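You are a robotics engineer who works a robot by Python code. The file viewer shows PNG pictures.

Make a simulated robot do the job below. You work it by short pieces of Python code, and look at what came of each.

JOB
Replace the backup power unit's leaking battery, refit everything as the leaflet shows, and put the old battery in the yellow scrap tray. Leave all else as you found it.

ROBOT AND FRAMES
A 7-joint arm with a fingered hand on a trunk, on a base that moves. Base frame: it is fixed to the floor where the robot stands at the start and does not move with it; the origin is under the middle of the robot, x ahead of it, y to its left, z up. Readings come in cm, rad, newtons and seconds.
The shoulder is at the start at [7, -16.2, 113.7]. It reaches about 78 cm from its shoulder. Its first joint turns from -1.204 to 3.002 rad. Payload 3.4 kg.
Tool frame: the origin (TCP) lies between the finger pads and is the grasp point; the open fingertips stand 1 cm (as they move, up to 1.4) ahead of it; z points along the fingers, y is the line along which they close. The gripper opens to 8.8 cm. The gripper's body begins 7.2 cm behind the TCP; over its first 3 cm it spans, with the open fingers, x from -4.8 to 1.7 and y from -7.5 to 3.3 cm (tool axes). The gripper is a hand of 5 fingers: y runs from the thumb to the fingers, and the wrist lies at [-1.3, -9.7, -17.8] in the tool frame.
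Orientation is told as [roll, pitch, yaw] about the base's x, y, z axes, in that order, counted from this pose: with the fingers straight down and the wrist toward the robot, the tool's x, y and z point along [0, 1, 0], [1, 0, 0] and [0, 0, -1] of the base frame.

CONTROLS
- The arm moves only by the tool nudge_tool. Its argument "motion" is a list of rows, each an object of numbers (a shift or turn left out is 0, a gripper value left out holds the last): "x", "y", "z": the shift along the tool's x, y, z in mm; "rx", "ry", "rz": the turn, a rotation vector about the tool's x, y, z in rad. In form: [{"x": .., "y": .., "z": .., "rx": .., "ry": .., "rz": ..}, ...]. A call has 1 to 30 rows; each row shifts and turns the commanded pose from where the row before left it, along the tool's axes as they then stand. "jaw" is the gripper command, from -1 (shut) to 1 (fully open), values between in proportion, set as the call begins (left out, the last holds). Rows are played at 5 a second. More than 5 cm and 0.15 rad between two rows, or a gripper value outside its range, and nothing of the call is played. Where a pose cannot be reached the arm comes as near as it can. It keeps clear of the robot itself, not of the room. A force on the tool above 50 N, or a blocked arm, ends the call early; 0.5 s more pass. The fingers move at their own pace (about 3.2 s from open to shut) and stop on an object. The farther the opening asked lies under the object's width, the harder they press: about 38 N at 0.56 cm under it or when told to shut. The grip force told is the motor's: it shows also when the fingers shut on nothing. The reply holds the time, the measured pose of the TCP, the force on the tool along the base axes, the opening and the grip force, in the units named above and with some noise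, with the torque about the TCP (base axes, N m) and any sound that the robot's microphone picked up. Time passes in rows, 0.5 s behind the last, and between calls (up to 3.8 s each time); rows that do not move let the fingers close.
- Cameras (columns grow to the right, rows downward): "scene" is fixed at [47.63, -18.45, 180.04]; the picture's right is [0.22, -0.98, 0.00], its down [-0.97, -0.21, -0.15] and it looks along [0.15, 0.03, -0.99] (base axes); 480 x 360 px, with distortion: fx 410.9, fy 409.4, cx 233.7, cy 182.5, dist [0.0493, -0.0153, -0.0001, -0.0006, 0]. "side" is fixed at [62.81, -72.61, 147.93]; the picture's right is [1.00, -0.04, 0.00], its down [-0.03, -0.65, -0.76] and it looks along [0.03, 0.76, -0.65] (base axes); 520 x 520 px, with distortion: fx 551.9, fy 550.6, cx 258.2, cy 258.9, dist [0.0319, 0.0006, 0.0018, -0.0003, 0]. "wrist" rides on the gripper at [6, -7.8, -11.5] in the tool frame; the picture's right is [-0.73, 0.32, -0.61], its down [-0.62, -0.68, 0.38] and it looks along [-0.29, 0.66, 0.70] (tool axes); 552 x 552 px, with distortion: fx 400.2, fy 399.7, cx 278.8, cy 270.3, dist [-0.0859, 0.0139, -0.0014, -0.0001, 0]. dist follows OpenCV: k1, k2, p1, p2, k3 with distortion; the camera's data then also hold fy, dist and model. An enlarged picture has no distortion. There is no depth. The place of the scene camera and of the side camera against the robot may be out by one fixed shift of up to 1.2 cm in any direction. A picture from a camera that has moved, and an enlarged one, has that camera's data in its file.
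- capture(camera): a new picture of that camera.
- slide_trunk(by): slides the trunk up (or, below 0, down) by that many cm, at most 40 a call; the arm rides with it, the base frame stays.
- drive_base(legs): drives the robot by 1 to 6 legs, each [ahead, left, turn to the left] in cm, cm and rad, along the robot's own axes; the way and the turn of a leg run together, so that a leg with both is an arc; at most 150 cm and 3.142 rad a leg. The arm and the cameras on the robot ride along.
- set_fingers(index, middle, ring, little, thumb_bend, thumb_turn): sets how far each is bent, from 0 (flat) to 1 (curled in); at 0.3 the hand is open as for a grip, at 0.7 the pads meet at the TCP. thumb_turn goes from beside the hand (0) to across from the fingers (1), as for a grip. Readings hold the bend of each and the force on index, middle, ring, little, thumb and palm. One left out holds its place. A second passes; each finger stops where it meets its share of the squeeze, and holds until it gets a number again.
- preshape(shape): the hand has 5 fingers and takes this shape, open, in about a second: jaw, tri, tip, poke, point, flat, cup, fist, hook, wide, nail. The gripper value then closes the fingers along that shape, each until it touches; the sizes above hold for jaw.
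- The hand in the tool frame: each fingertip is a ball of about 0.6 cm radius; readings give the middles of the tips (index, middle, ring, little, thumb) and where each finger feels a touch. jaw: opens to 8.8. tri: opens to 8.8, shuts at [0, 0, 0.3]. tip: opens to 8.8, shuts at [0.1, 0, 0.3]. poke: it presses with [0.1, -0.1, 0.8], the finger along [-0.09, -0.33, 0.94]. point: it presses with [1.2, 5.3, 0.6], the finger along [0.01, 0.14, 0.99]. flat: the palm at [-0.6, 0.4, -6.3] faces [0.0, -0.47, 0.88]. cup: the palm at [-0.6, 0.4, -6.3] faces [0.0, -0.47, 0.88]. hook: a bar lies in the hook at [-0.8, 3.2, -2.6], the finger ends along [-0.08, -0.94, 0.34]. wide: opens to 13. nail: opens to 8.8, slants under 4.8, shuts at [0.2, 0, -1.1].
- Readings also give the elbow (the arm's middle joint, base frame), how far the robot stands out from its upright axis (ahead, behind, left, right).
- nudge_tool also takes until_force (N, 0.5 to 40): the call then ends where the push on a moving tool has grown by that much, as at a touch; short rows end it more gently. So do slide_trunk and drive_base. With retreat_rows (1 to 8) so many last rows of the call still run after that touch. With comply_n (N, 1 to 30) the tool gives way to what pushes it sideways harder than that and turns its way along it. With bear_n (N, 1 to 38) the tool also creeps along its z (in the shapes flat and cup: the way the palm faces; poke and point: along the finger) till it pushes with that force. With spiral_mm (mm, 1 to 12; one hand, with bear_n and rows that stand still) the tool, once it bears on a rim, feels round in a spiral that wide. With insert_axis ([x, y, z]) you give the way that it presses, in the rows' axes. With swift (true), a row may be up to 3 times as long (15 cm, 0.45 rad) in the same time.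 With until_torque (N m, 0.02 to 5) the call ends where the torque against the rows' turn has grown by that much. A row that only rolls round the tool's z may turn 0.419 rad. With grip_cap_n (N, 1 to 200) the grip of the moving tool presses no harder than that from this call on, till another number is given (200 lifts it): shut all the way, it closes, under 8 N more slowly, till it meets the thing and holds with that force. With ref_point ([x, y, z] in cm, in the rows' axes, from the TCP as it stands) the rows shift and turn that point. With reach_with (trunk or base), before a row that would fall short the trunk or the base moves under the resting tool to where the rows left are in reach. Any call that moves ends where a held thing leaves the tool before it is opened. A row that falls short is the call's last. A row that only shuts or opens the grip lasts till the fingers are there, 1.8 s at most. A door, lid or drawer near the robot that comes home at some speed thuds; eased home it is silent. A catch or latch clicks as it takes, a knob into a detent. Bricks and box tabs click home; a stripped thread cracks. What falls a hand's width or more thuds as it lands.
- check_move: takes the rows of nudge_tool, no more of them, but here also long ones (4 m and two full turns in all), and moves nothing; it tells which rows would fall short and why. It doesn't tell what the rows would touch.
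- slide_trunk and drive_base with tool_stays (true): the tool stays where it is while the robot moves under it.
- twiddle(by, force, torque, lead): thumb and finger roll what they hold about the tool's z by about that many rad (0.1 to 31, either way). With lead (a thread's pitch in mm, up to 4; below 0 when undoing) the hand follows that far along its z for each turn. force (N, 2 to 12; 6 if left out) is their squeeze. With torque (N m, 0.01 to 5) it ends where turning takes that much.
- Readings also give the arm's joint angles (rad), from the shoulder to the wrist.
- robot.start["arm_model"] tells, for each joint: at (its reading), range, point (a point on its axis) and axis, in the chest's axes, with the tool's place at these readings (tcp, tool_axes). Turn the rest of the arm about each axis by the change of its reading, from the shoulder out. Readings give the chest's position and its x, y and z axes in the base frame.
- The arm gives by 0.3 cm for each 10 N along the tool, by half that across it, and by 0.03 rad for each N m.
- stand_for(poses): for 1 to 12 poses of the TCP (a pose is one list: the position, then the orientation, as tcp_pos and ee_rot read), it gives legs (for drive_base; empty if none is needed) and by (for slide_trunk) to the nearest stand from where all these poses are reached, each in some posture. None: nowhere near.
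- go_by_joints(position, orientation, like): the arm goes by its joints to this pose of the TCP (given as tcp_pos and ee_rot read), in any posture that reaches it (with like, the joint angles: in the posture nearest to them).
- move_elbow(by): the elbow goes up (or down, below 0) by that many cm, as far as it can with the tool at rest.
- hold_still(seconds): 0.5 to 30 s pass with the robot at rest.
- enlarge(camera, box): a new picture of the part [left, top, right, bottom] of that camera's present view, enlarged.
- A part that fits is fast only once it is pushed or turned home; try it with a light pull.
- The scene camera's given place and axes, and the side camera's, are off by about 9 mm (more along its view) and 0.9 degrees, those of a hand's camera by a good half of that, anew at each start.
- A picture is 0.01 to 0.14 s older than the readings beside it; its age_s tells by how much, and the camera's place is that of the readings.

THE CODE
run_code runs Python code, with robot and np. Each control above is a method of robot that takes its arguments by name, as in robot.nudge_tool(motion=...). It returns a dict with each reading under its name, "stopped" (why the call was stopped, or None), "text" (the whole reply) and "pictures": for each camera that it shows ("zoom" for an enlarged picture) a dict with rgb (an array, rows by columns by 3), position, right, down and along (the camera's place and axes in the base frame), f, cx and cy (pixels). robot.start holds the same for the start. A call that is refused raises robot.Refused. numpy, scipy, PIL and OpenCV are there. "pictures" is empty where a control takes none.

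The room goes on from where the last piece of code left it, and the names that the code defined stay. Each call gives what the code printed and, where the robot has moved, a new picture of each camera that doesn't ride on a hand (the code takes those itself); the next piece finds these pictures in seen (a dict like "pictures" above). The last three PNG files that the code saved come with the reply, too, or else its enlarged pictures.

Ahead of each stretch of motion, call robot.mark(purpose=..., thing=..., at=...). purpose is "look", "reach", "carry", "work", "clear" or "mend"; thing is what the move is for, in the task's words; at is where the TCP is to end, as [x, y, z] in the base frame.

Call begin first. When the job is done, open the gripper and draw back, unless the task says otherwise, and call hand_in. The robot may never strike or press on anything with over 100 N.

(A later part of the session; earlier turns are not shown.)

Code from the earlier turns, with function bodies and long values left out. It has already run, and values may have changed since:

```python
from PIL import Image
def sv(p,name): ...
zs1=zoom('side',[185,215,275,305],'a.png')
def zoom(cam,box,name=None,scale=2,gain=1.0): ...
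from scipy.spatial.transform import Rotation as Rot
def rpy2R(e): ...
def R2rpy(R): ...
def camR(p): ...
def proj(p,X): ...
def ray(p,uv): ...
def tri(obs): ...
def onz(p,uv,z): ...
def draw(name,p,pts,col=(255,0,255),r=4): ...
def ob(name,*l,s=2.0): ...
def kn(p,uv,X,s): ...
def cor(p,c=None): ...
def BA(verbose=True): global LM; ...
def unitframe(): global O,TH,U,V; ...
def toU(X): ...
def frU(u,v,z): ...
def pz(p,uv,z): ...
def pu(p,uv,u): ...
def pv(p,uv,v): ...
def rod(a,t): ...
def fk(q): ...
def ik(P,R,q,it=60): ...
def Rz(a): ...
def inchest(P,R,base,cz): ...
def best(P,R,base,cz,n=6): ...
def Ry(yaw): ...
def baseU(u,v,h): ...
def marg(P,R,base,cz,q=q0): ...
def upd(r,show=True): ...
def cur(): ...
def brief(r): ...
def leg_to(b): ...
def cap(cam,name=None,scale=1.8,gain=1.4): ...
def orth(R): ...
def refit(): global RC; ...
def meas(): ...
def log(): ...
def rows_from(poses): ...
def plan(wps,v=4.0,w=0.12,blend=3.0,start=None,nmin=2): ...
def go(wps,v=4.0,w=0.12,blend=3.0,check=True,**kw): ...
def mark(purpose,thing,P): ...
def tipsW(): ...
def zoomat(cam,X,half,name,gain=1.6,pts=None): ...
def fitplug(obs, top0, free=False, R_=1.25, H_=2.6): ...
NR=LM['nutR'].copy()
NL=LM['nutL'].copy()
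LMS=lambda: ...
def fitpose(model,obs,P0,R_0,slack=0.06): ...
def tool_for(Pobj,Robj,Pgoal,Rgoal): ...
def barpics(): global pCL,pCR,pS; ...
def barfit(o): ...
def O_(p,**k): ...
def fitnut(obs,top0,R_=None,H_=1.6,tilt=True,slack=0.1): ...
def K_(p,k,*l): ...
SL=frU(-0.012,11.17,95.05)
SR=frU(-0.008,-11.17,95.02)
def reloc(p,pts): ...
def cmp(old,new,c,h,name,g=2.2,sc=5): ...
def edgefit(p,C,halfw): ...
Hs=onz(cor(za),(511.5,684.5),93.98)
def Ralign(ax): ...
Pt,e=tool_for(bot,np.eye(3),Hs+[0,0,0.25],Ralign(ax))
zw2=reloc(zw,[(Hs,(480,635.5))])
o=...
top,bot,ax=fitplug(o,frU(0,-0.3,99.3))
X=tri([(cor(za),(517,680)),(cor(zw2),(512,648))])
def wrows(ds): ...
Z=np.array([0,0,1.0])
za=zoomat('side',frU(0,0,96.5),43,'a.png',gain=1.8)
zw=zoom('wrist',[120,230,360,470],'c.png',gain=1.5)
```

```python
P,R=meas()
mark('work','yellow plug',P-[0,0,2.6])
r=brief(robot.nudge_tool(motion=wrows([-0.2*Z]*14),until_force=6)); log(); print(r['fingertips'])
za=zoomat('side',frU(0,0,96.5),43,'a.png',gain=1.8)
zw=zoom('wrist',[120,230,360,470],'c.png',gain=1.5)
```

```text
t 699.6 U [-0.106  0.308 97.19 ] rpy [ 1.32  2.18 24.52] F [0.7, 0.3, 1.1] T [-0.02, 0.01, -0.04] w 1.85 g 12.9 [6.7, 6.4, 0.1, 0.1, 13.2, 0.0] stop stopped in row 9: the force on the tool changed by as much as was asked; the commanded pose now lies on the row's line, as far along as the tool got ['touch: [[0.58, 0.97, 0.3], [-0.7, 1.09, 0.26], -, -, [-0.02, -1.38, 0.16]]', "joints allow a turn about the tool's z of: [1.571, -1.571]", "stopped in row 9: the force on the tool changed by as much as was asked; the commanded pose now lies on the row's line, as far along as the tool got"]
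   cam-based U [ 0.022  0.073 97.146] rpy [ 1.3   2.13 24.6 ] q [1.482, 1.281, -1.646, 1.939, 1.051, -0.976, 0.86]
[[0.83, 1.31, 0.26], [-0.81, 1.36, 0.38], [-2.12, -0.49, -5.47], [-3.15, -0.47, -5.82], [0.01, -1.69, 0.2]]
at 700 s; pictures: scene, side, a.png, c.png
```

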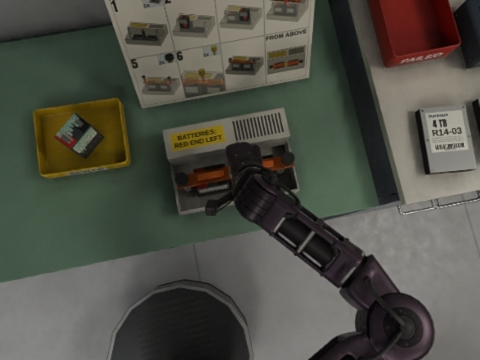

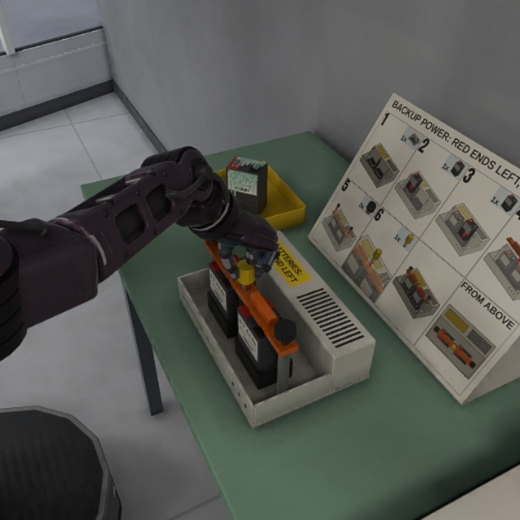

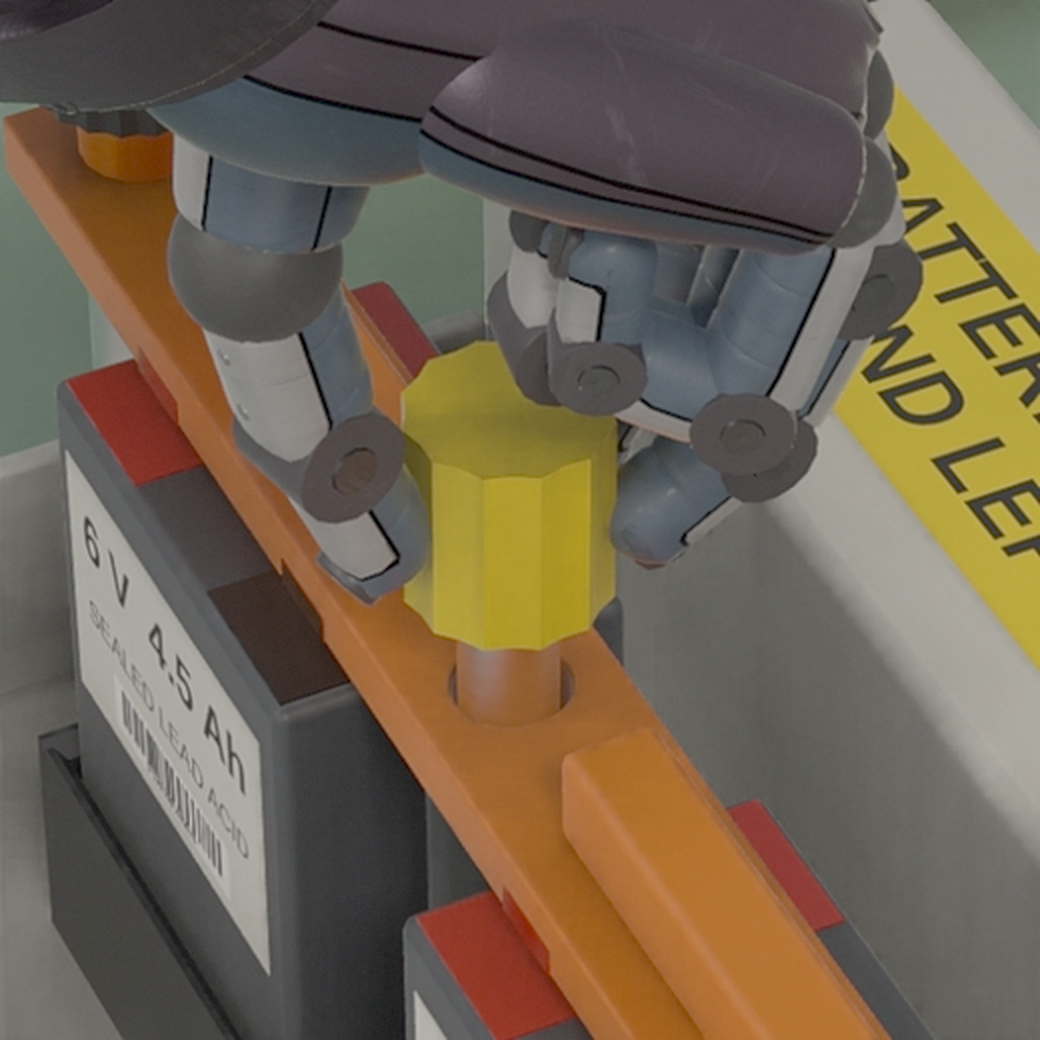

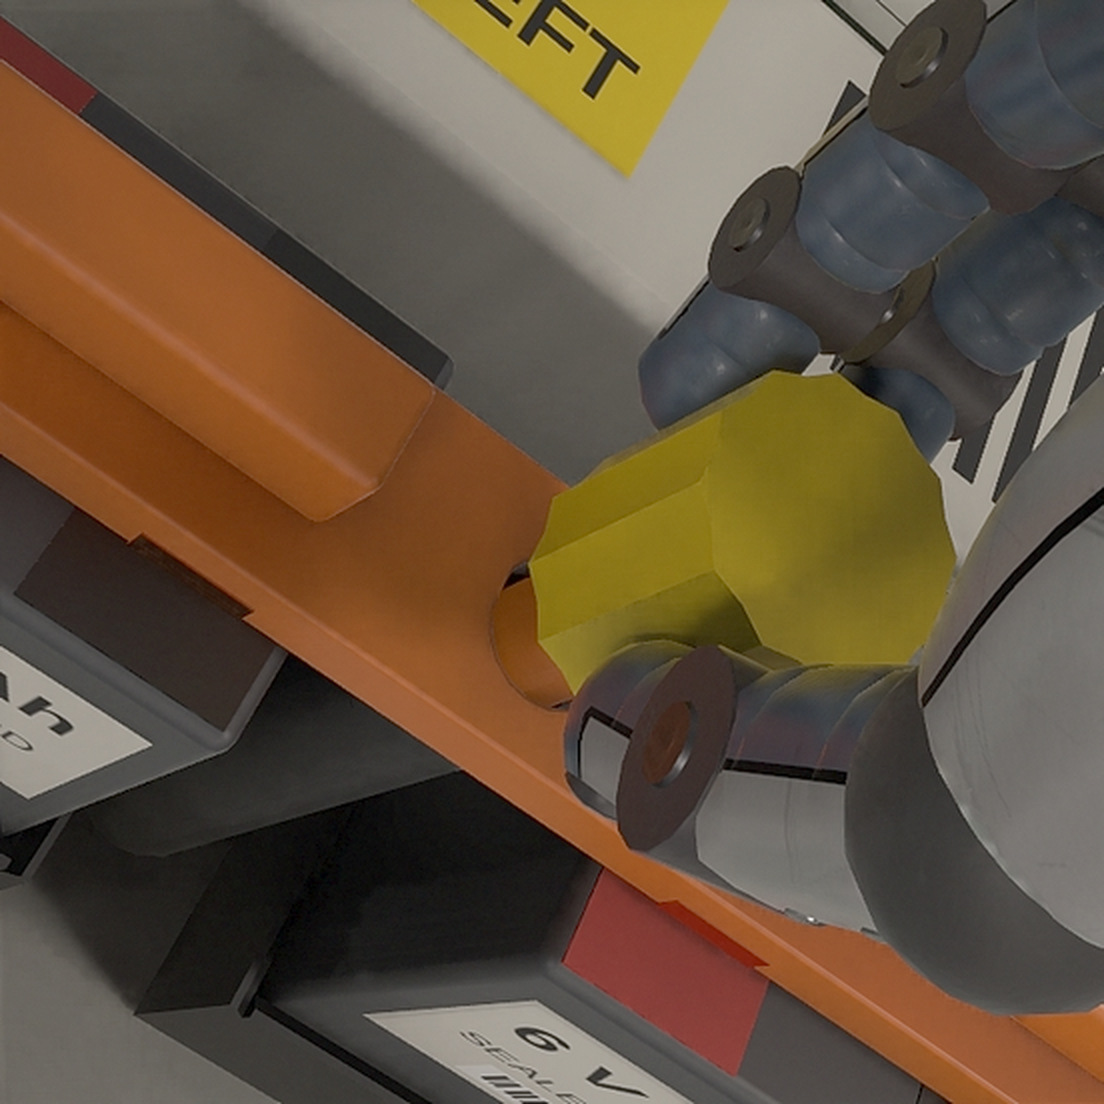

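```python
zn=zoom('side',[185,215,275,305],'b.png',gain=1.8)
a=np.asarray(zs1['rgb']).astype(float); a=255*(a/255)**(1/1.8); Image.fromarray(a.astype(np.uint8)).resize((1040,1040),Image.LANCZOS).save('d.png')
zw2=reloc(zw,[(Hs,(558,630))])
o=K_(za,0,(432,462),(483,478),(541,477),(590,456),(619,417),(430,361),(480,341),(400,394))+K_(za,1,(403,599),(433,634),(482,649),(540,650),(590,629),(616,593))
o+=K_(zw2,0,(774,370),(836,374),(897,414),(940,485),(955,566),(721,409),(702,481),(714,571),(760,650))+K_(zw2,1,(553,494),(529,563),(538,641))
top,bot,ax=fitplug(o,frU(0,-0.1,98.2)); print(toU(top),toU(bot),np.degrees([ax@U,ax@V]),toU(bot)-toU(Hs))
print('orig',[toU(onz(cor(zs1),(711,664),z)) for z in (96.6,96.7,96.8)])
print({k:toU(v) for k,v in LM.items()}); print([toU(x) for x in (NL,NR,SL,SR)])
```

```text
reloc [ 0.015 -0.112  0.027 -0.    -0.    -0.   ] [0.143 0.134]
rms 1.9679755164833086 [ 1.25   2.6    5.     0.023 -0.007 -0.017]
[-0.119 -0.085 98.26 ] [-0.179 -0.101 93.26 ] [0.679 0.186] [-0.048  0.004 -0.72 ]
orig [array([ 0.053,  0.101, 96.6  ]), array([ 0.006, -0.001, 96.7  ]), array([-0.042, -0.103, 96.8  ])]
{'LredFL': array([ 2.194,  8.594, 92.818]), 'LredFR': array([ 2.169,  6.386, 92.829]), 'LredNL': array([-2.204,  8.577, 92.826]), 'LredNR': array([-2.216,  6.388, 92.824]), 'RredFL': array([ 2.2  , -2.018, 92.819]), 'RredNL': array([-2.203, -1.986, 92.813]), 'RredNR': array([-2.213, -4.208, 92.824]), 'arrow6': array([23.794,  2.681, 86.281]), 'barNL': array([-1.283, 12.528, 93.978]), 'barNR': array([ -1.28 , -12.558,  93.978]), 'boxNL': array([-5.901, 13.959, 86.841]), 'boxNR': array([ -5.931, -13.919,  86.844]), 'faBL': array([ 23.208, -12.855,  85.247]), 'faBR': array([ 23.214, -21.909,  85.249]), 'faCorner': array([ 28.437, -22.376,  94.24 ]), 'faTL': array([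 26.304, -12.876,  90.521]), 'faTR': array([ 26.319, -21.912,  90.519]), 'handS1': array([-17.34 ,  10.794, 106.889]), 'handS2': array([-18.355,   8.581, 106.856]), 'handS3': array([-19.647,  11.843, 108.682]), 'handS4': array([-20.633,   9.581, 108.696]), 'labFL': array([11.435, 12.443, 90.423]), 'labFR': array([11.387,  0.531, 90.425]), 'labNL': array([ 7.502, 12.461, 90.422]), 'labNR': array([ 7.488,  0.54 , 90.42 ]), 'ledG': array([-6.081, -7.967, 84.965]), 'ledR': array([ -6.089, -11.967,  84.964]), 'lfBL': array([21.917, 17.732, 83.013]), 'lfBR': array([ 21.887, -22.351,  83.009]), 'nutL': array([-0.003, 11.182, 96.559]), 'nutR': array([ -0.006, -11.171,  96.563]), 'plug': array([ 0.009, -0.012, 96.706]), 'sp1': array([33.006, 44.232, 91.944]), 'sp2': array([31.787, 42.329, 91.946]), 'sp3': array([28.122, 44.756, 91.948]), 'sp4': array([29.321, 46.627, 91.947]), 'spb1': array([31.725, 42.198, 82.055]), 'spb2': array([27.937, 44.76 , 82.054]), 'spk1': array([30.515, 48.46 , 91.946]), 'spk2': array([34.197, 46.075, 91.943]), 'ventFL': array([11.717, -1.81 , 90.416]), 'ventFR': array([ 11.732, -12.637,  90.425]), 'ventNL': array([ 7.167, -1.782, 90.417]), 'ventNR': array([  7.142, -12.646,  90.42 ])}
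[array([-0.003, 11.182, 96.559]), array([ -0.006, -11.171,  96.563]), array([-0.012, 11.17 , 95.05 ]), array([ -0.008, -11.17 ,  95.02 ])]
at 700 s; pictures: b.png, d.png
```

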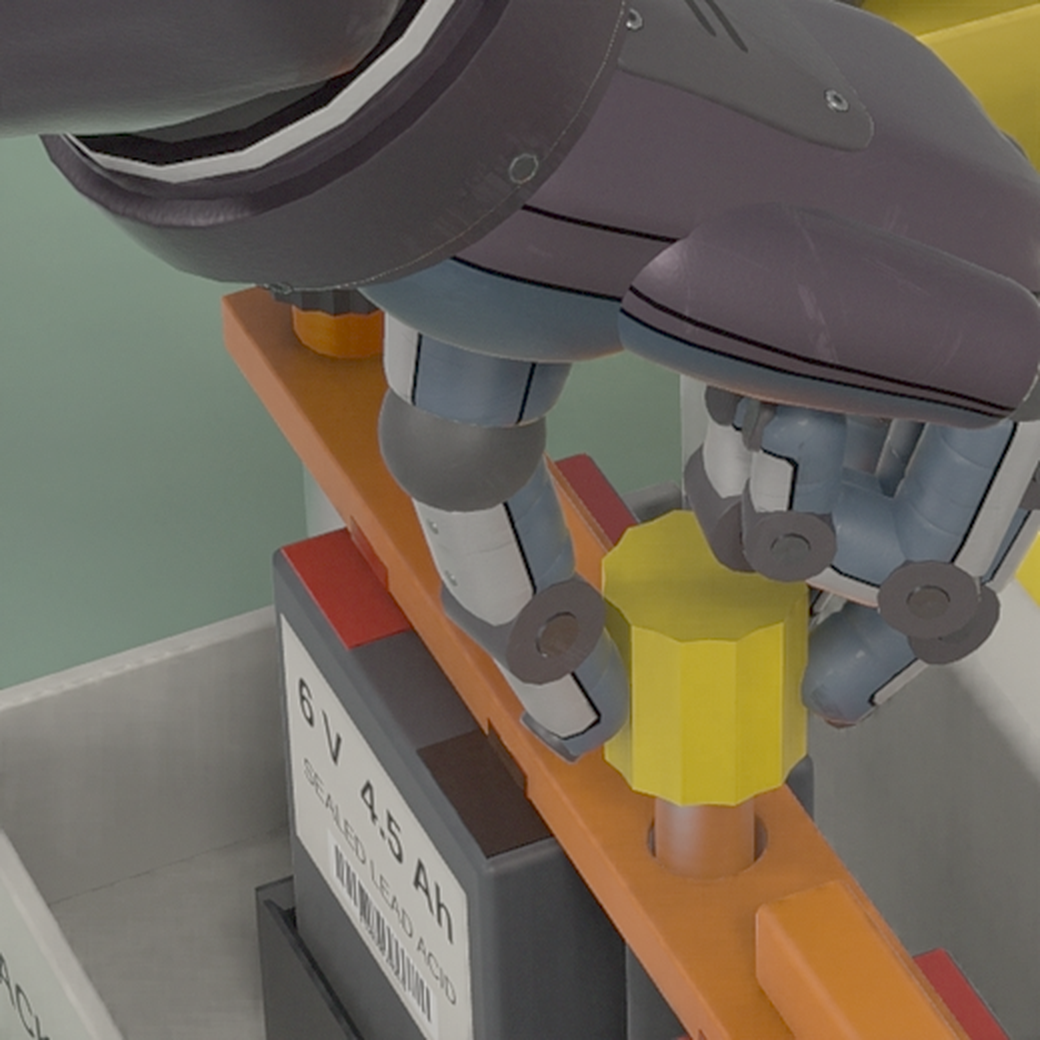

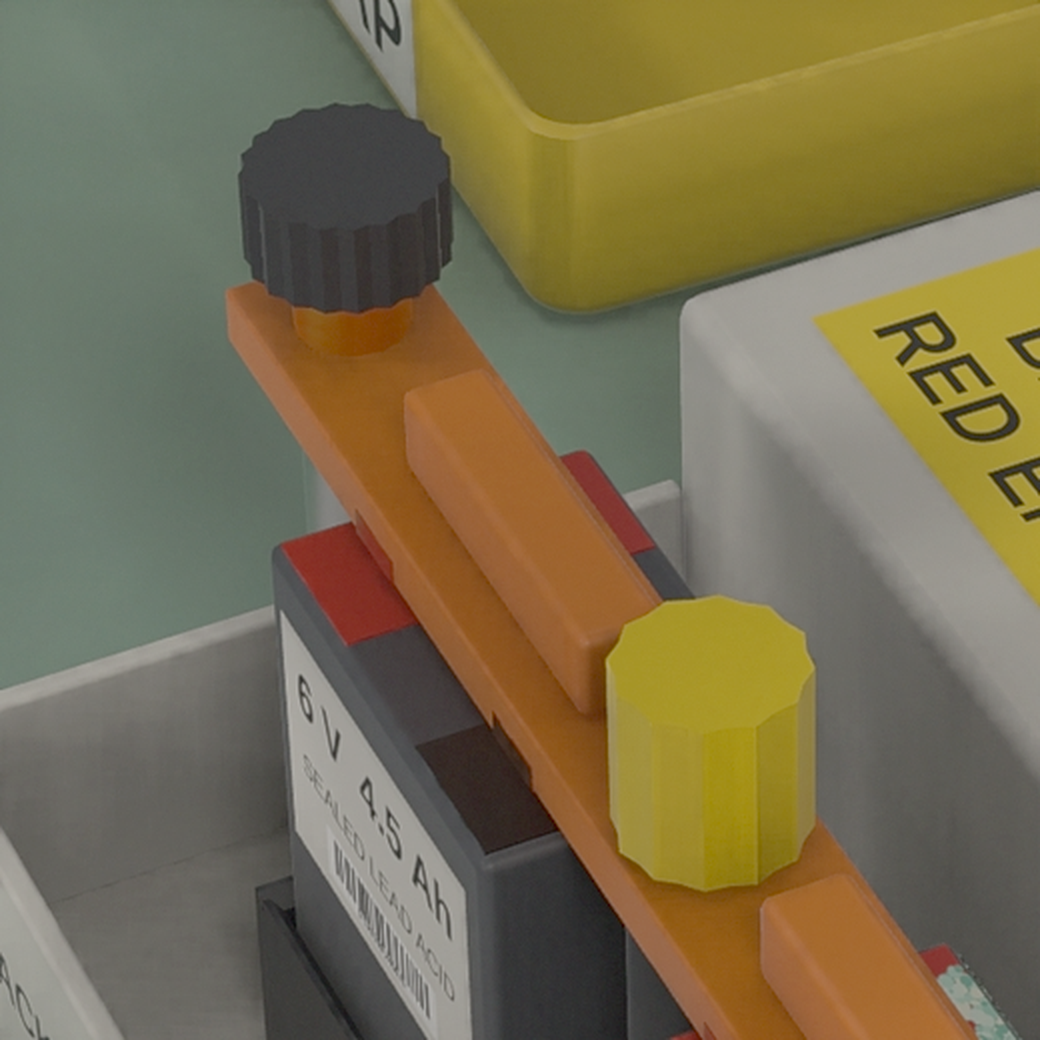

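```python
r=brief(robot.nudge_tool(motion=wrows([0.08*U+0.03*V]*2+[-0.1*Z]*2+[-0.2*Z]*8),until_force=8)); log(); print(r['fingertips'])
zn=zoom('side',[185,215,275,305],'a.png',gain=1.8)
zw=zoom('wrist',[120,230,360,470],'c.png',gain=1.5)
```

```text
t 701.7 U [ 0.162  0.319 96.95 ] rpy [ 1.15  2.23 24.52] F [0.5, 0.1, 0.3] T [0.04, -0.02, 0.02] w 1.89 g 12.6 [8.3, 7.7, 0.0, 0.0, 13.4, 0.0] stop stopped in row 8: the force on the tool changed by as much as was asked; the commanded pose now lies on the row's line, as far along as the tool got ['touch: [[0.47, 1.03, 0.36], [-0.45, 1.12, 0.28], -, -, [0.08, -1.25, 0.24]]', "joints allow a turn about the tool's z of: [1.571, -1.571]", "stopped in row 8: the force on the tool changed by as much as was asked; the commanded pose now lies on the row's line, as far along as the tool got"]
   cam-based U [ 0.222  0.051 96.92 ] rpy [ 1.16  2.28 24.53] q [1.473, 1.272, -1.642, 1.929, 1.045, -0.972, 0.862]
[[0.6, 1.41, 0.3], [-0.73, 1.4, 0.27], [-2.12, -0.49, -5.47], [-3.15, -0.47, -5.82], [0.14, -1.65, 0.1]]
at 702 s; pictures: scene, side, a.png, c.png
```

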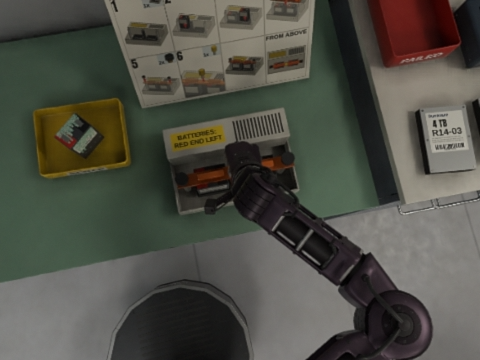

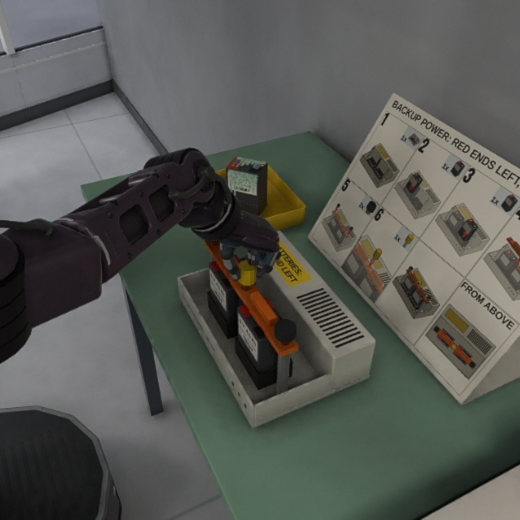

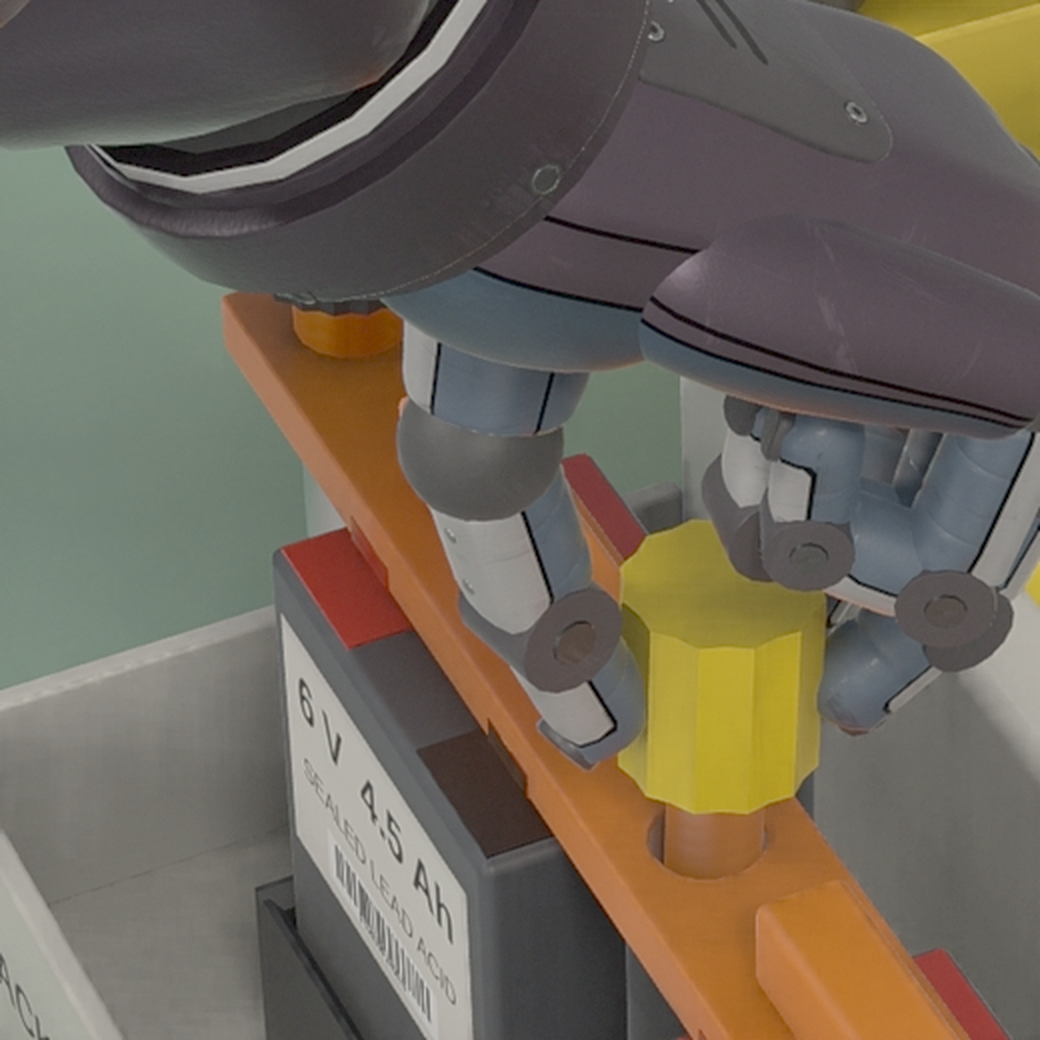

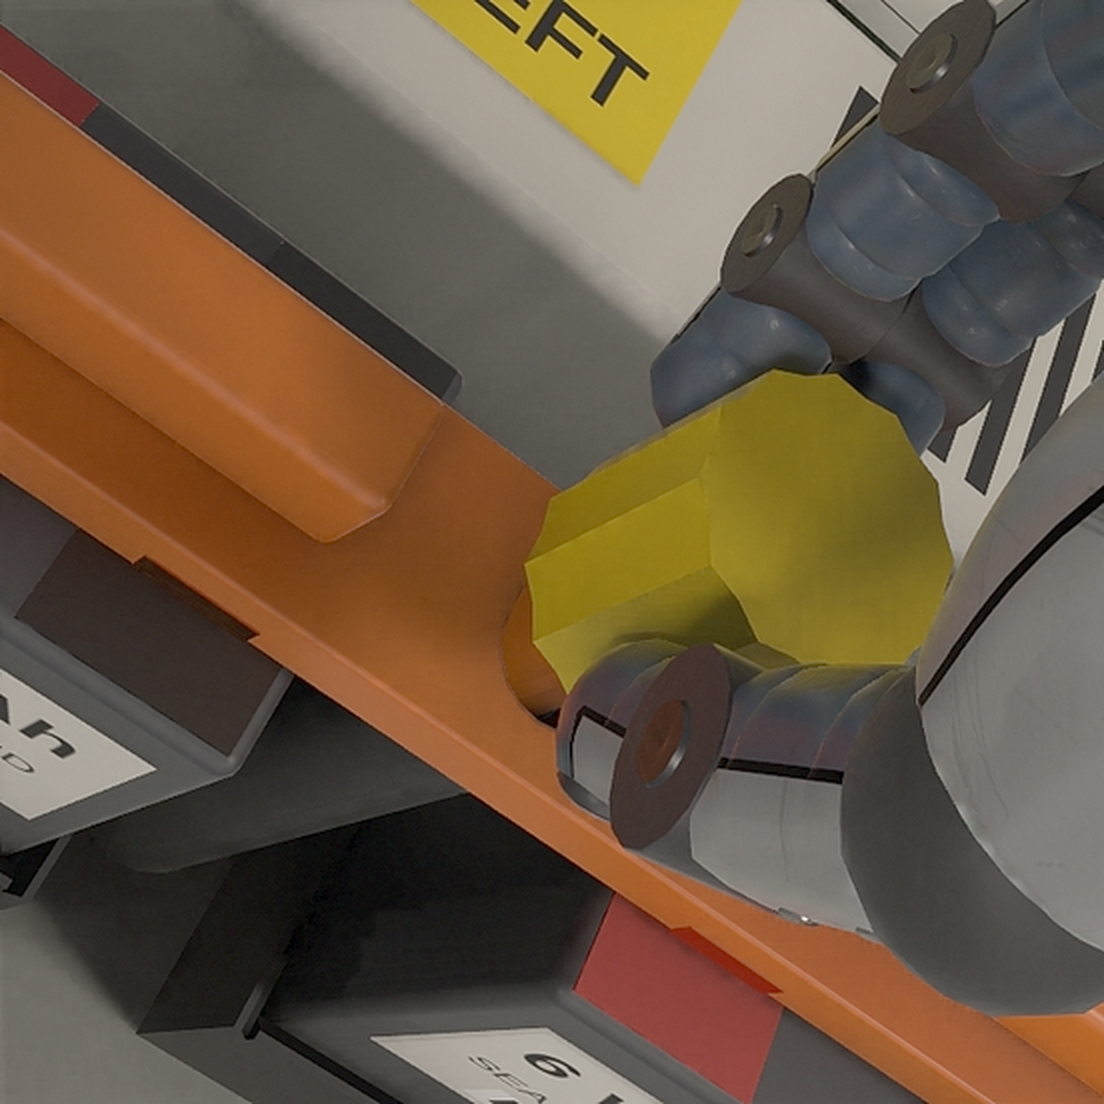

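```python
print(proj(cor(zw),np.array([LM['labNR'],LM['RredNL'],LM['RredNR'],LM['LredFR']])))
zw2=reloc(zw,[(LM['labNR'],(640,186)),(LM['RredNL'],(574,989)),(LM['RredNR'],(751,1101)),(LM['LredFR'],(98,104))])
o=K_(zn,0,(649,632),(698,648),(754,648),(801,627),(648,536),(696,519),(621,566))+K_(zn,1,(617,764),(645,798),(692,813),(747,814),(795,794),(819,760))
o+=K_(zw2,0,(774,369),(836,373),(897,413),(938,484),(953,565),(721,406),(701,477),(711,567),(756,646))+K_(zw2,1,(551,496),(525,564),(533,640))
top,bot,ax=fitplug(o,frU(0,-0.1,98.1)); print(toU(top),toU(bot),np.degrees([ax@U,ax@V]))
top_,bot_,ax_=fitplug(o,frU(0,-0.1,98.1),free=True); print(toU(top_),toU(bot_),np.degrees([ax_@U,ax_@V]))
zz=zoomat('wrist',frU(0,0,93),45,'c.png',gain=2.4)
zy=zoomat('side',frU(0,0,93.5),25,'a.png',gain=2.2)
```

```text
[[ 632.934  183.56 ]
 [ 567.634  973.464]
 [ 743.05  1089.655]
 [  93.629   97.414]]
reloc [ 0.072  0.105 -0.102 -0.     0.001  0.   ] [-1.146  2.088  0.869 -2.789  0.259  1.805 -0.446 -0.558]
rms 1.7284809725280443 [ 1.25   2.6    5.     0.022 -0.026 -0.059]
[ 0.204  0.105 97.915] [ 0.05   0.087 92.917] [1.759 0.212]
rms 1.6303487514463875 [ 1.267  2.558  5.     0.008 -0.02  -0.037]
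[ 0.221  0.083 97.88 ] [ 0.033  0.08  92.883] [2.152 0.043]
at 702 s; pictures: c.png, a.png
```

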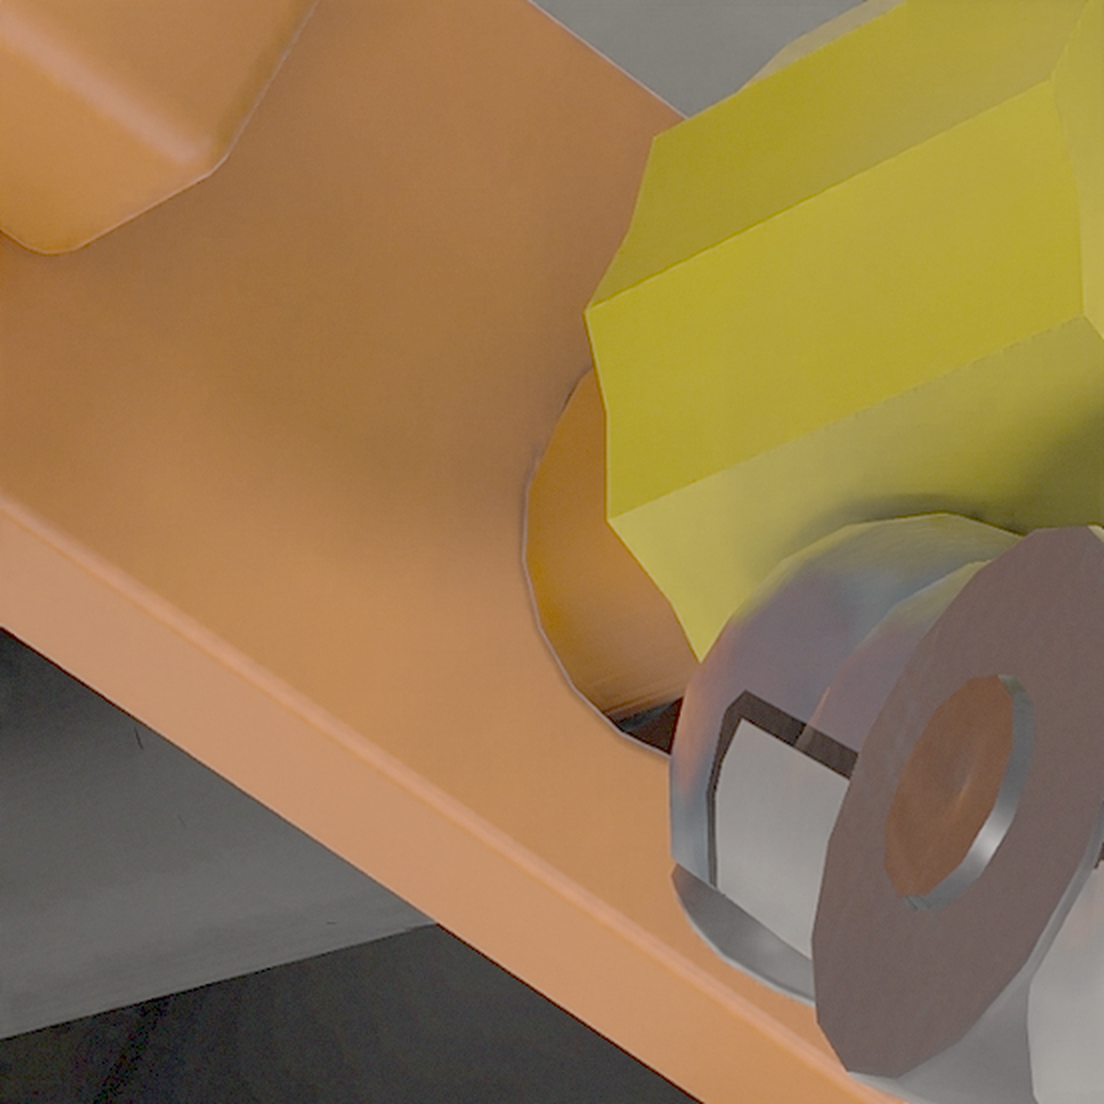

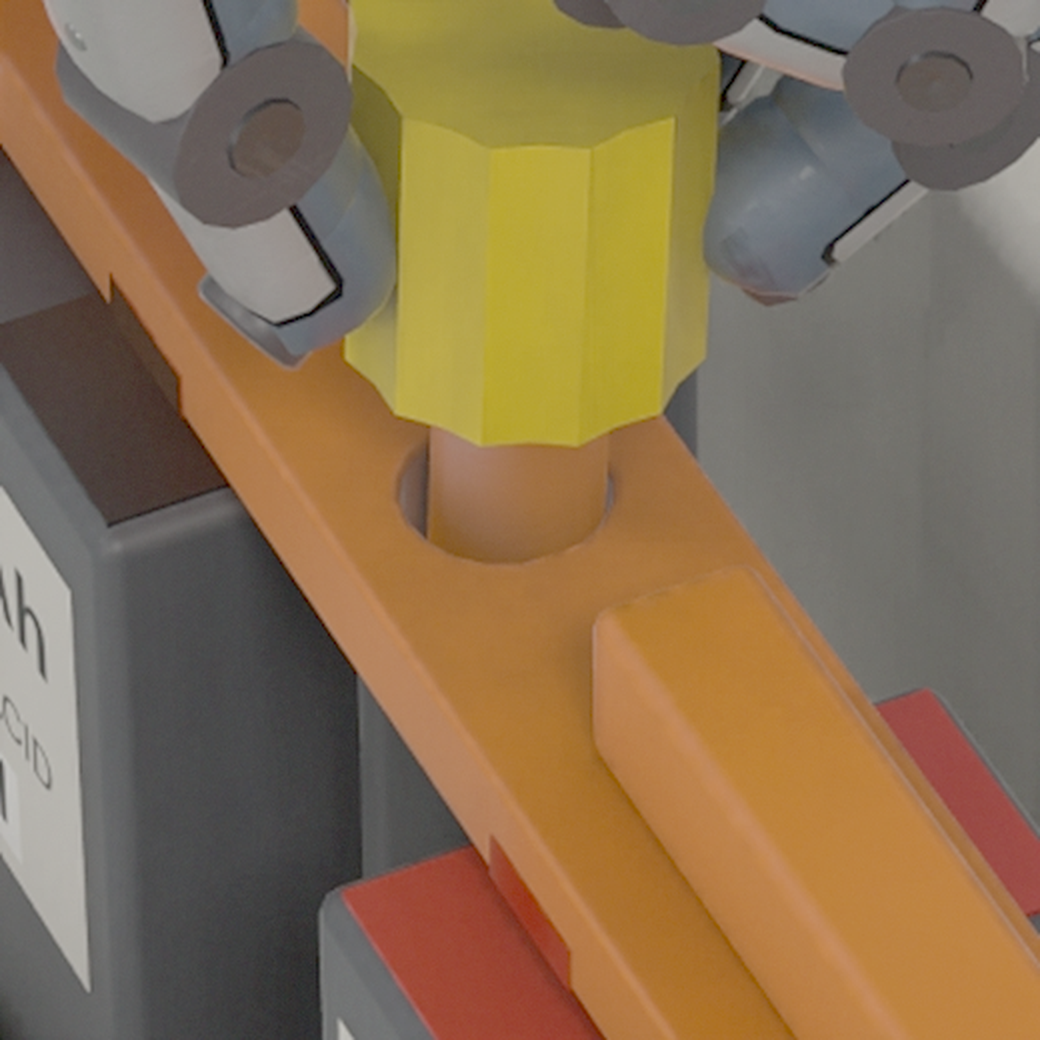

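```python
r=brief(robot.nudge_tool(motion=wrows([-0.06*U-0.1*Z]*2+[-0.15*Z]*14,until_force=20,grip_cap_n=20)); log(); print(r['fingertips'])
zn=zoom('side',[185,215,275,305],'a.png',gain=1.8)
zw=zoom('wrist',[120,230,360,470],'c.png',gain=1.5)
```

```text
Traceback (most recent call last):
  File "code94", line 2
    r=brief(robot.nudge_tool(motion=wrows([-0.06*U-0.1*Z]*2+[-0.15*Z]*14,until_force=20,grip_cap_n=20)); log(); print(r['fingertips'])
                                                                                                       ^
SyntaxError: invalid syntax
at 702 s; pictures: none, as the robot has not moved
```

```python
rows=wrows([-0.06*U-0.1*Z]*2+[-0.15*Z]*14)
r=brief(robot.nudge_tool(motion=rows,until_force=20,grip_cap_n=20)); log(); print(r['fingertips'])
zn=zoom('side',[185,215,275,305],'a.png',gain=1.8)
zw=zoom('wrist',[120,230,360,470],'c.png',gain=1.5)
```

```text
t 705.1 U [ 0.227  0.268 95.48 ] rpy [ 1.26  1.49 24.64] F [0.9, -2.2, 17.5] T [0.0, -0.02, 0.02] w 1.6 g 19.8 [11.1, 11.2, 0.0, 0.0, 21.5, 0.0] stop None ['touch: [[0.65, 0.98, 0.34], [-0.55, 0.98, 0.43], -, -, [-0.01, -1.25, 0.24]]', "joints allow a turn about the tool's z of: [1.745, -1.745]", 'heard: snap']
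   cam-based U [ 0.292  0.173 95.396] rpy [ 1.29  1.51 24.54] q [1.431, 1.267, -1.648, 1.918, 0.998, -0.927, 0.887]
[[0.7, 1.28, 0.29], [-0.78, 1.34, 0.32], [-2.12, -0.49, -5.47], [-3.15, -0.47, -5.82], [0.03, -1.69, 0.16]]
at 705 s; pictures: scene, side, a.png, c.png
```

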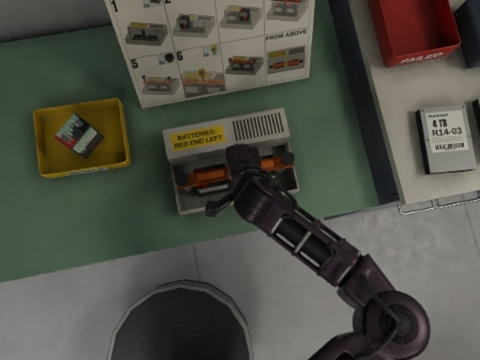

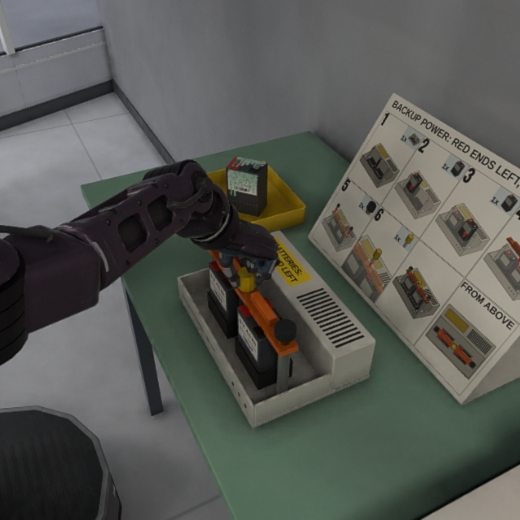

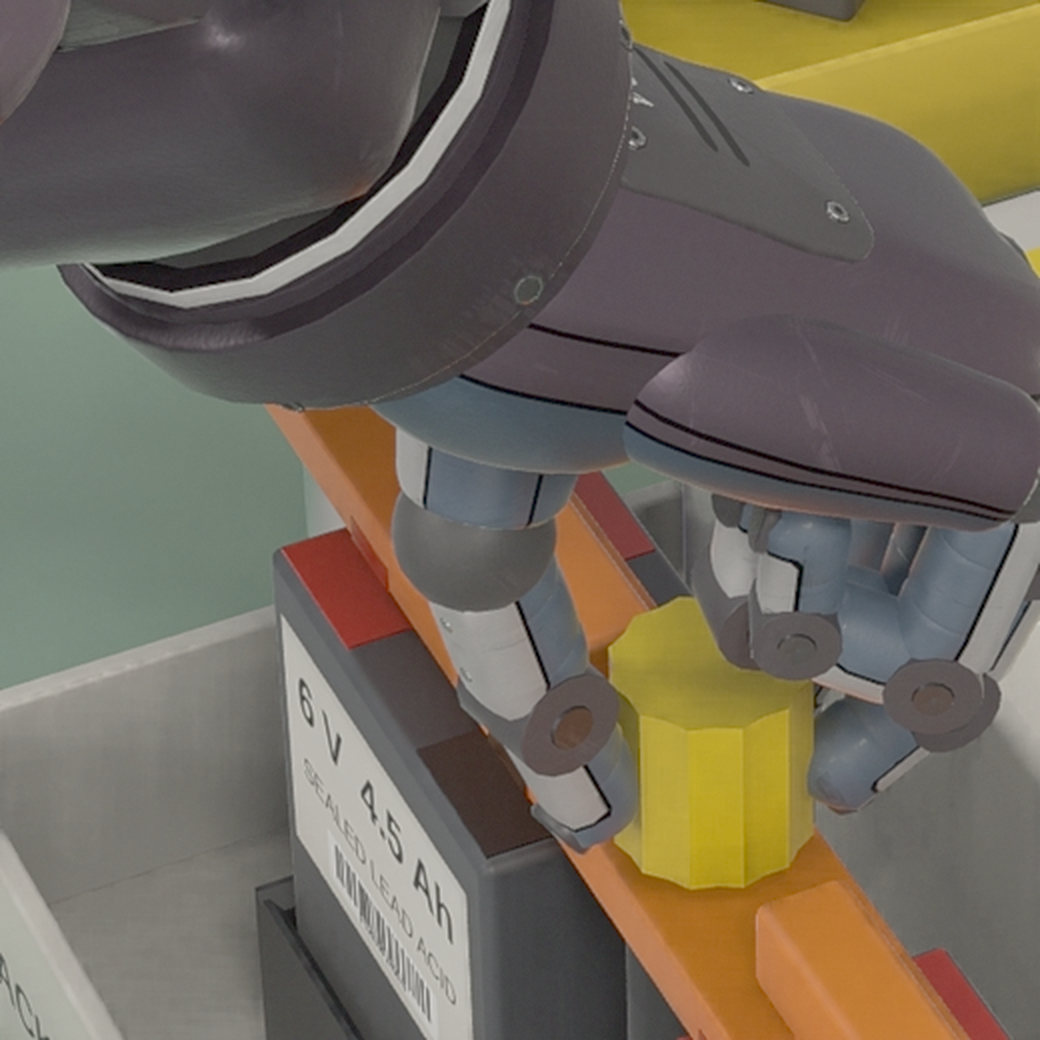

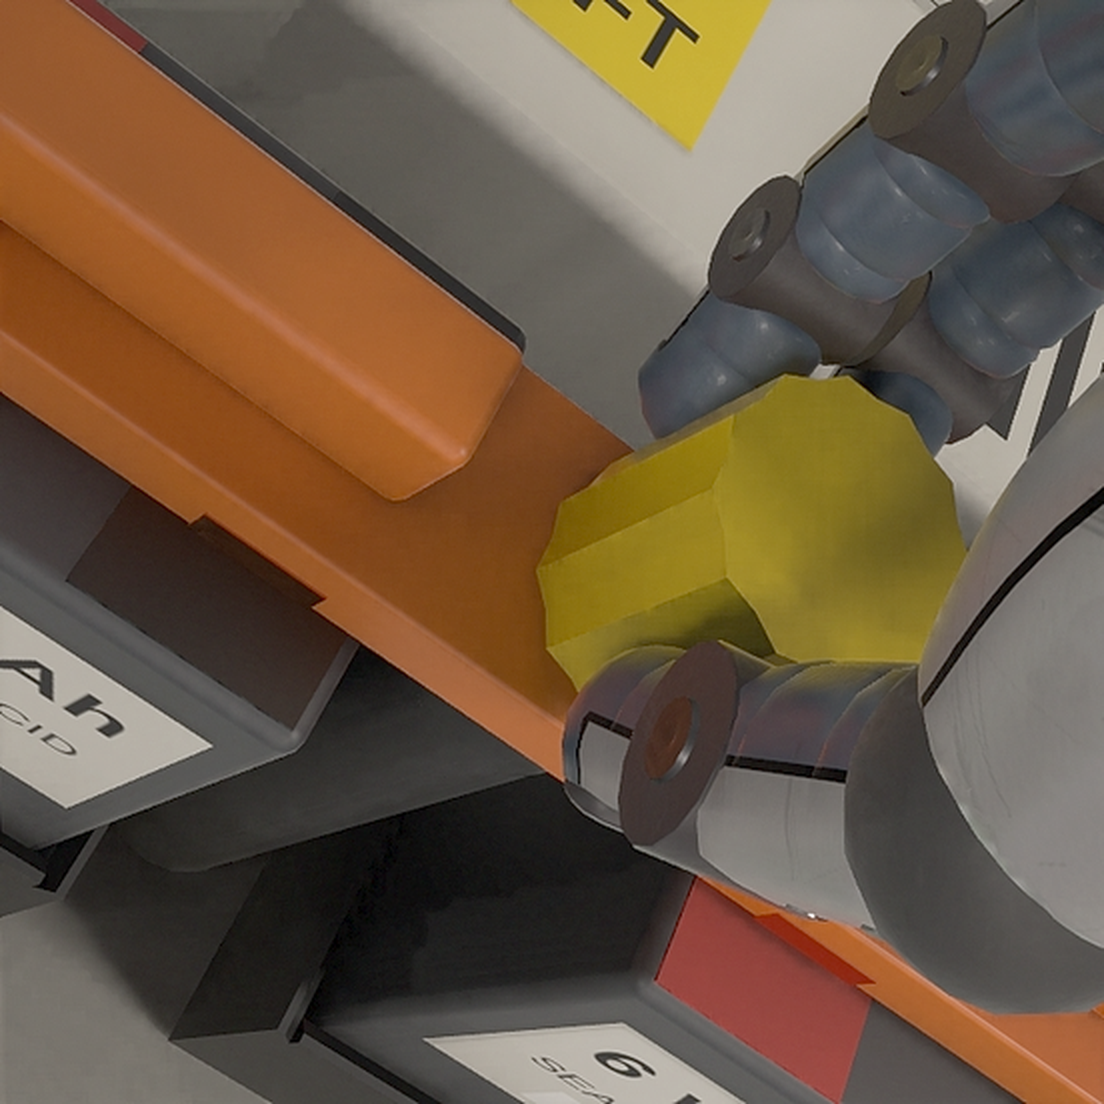

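```python
r=brief(robot.nudge_tool(motion=wrows([0.19*Z]*4)+[{},{},{}])); log()
print([k for k in r.keys()])
```

```text
t 706.6 U [ 0.037  0.309 95.64 ] rpy [ 1.26  1.83 24.52] F [0.1, -1.3, 5.9] T [0.01, -0.01, -0.03] w 1.6 g 20.1 [9.7, 10.2, 0.1, 0.0, 19.6, 0.1] stop None ['mean force: [0.67, -1.27, 5.74]', 'touch: [[0.65, 0.94, 0.27], [-0.74, 1.12, 0.42], -, -, [0.05, -1.34, 0.17]]', "joints allow a turn about the tool's z of: [1.745, -1.745]"]
   cam-based U [ 0.211  0.14  95.56 ] rpy [ 1.18  1.95 24.64] q [1.435, 1.269, -1.644, 1.923, 1.007, -0.941, 0.883]
['stopped', 'text', 'time', 'tcp_pos', 'ee_rot', 'force', 'mean force', 'wrist_torque', 'width', 'grip_force', 'shape', 'bend', 'finger forces', 'fingertips', 'touch', 'joint angles', 'elbow', "joints allow a turn about the tool's z of", 'trunk travel left (down, up)', 'robot x, y, heading', 'stands out', 'chest position', 'chest axes', 'pictures']
at 707 s; pictures: scene, side
```

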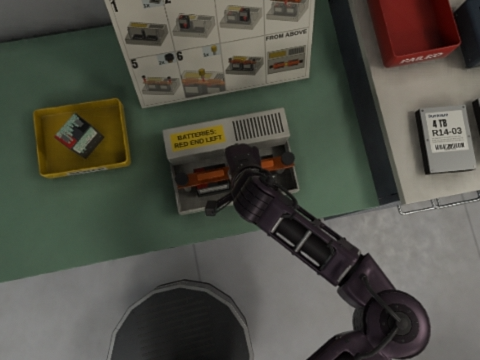

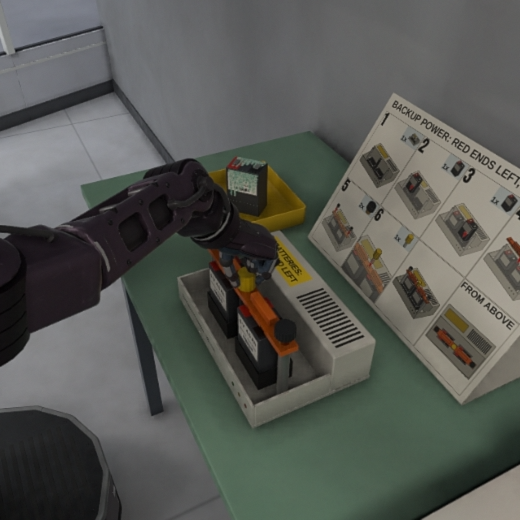

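```python
r=brief(robot.nudge_tool(motion=wrows([0.16*Z]*4)+[{},{},{}])); log()
zn2=zoom('side',[185,215,275,305],'a.png',gain=1.8)
cmp(zs1,zn2,(711,760),90,'b.png',sc=3)
```

```text
t 708.2 U [ 0.083  0.19  95.92 ] rpy [ 1.26  2.18 24.58] F [0.9, -1.9, -6.2] T [0.03, -0.01, 0.0] w 1.58 g 20.4 [8.4, 8.6, 0.1, 0.1, 17.7, 0.0] stop None ['mean force: [0.36, -0.83, -5.06]', 'touch: [[0.65, 0.89, 0.38], [-0.7, 0.97, 0.27], -, -, [-0.04, -1.27, 0.19]]', "joints allow a turn about the tool's z of: [1.745, -1.745]"]
   cam-based U [ 0.174  0.065 95.759] rpy [ 1.21  2.16 24.62] q [1.438, 1.271, -1.641, 1.929, 1.014, -0.951, 0.881]
at 708 s; pictures: scene, side, a.png, b.png
```

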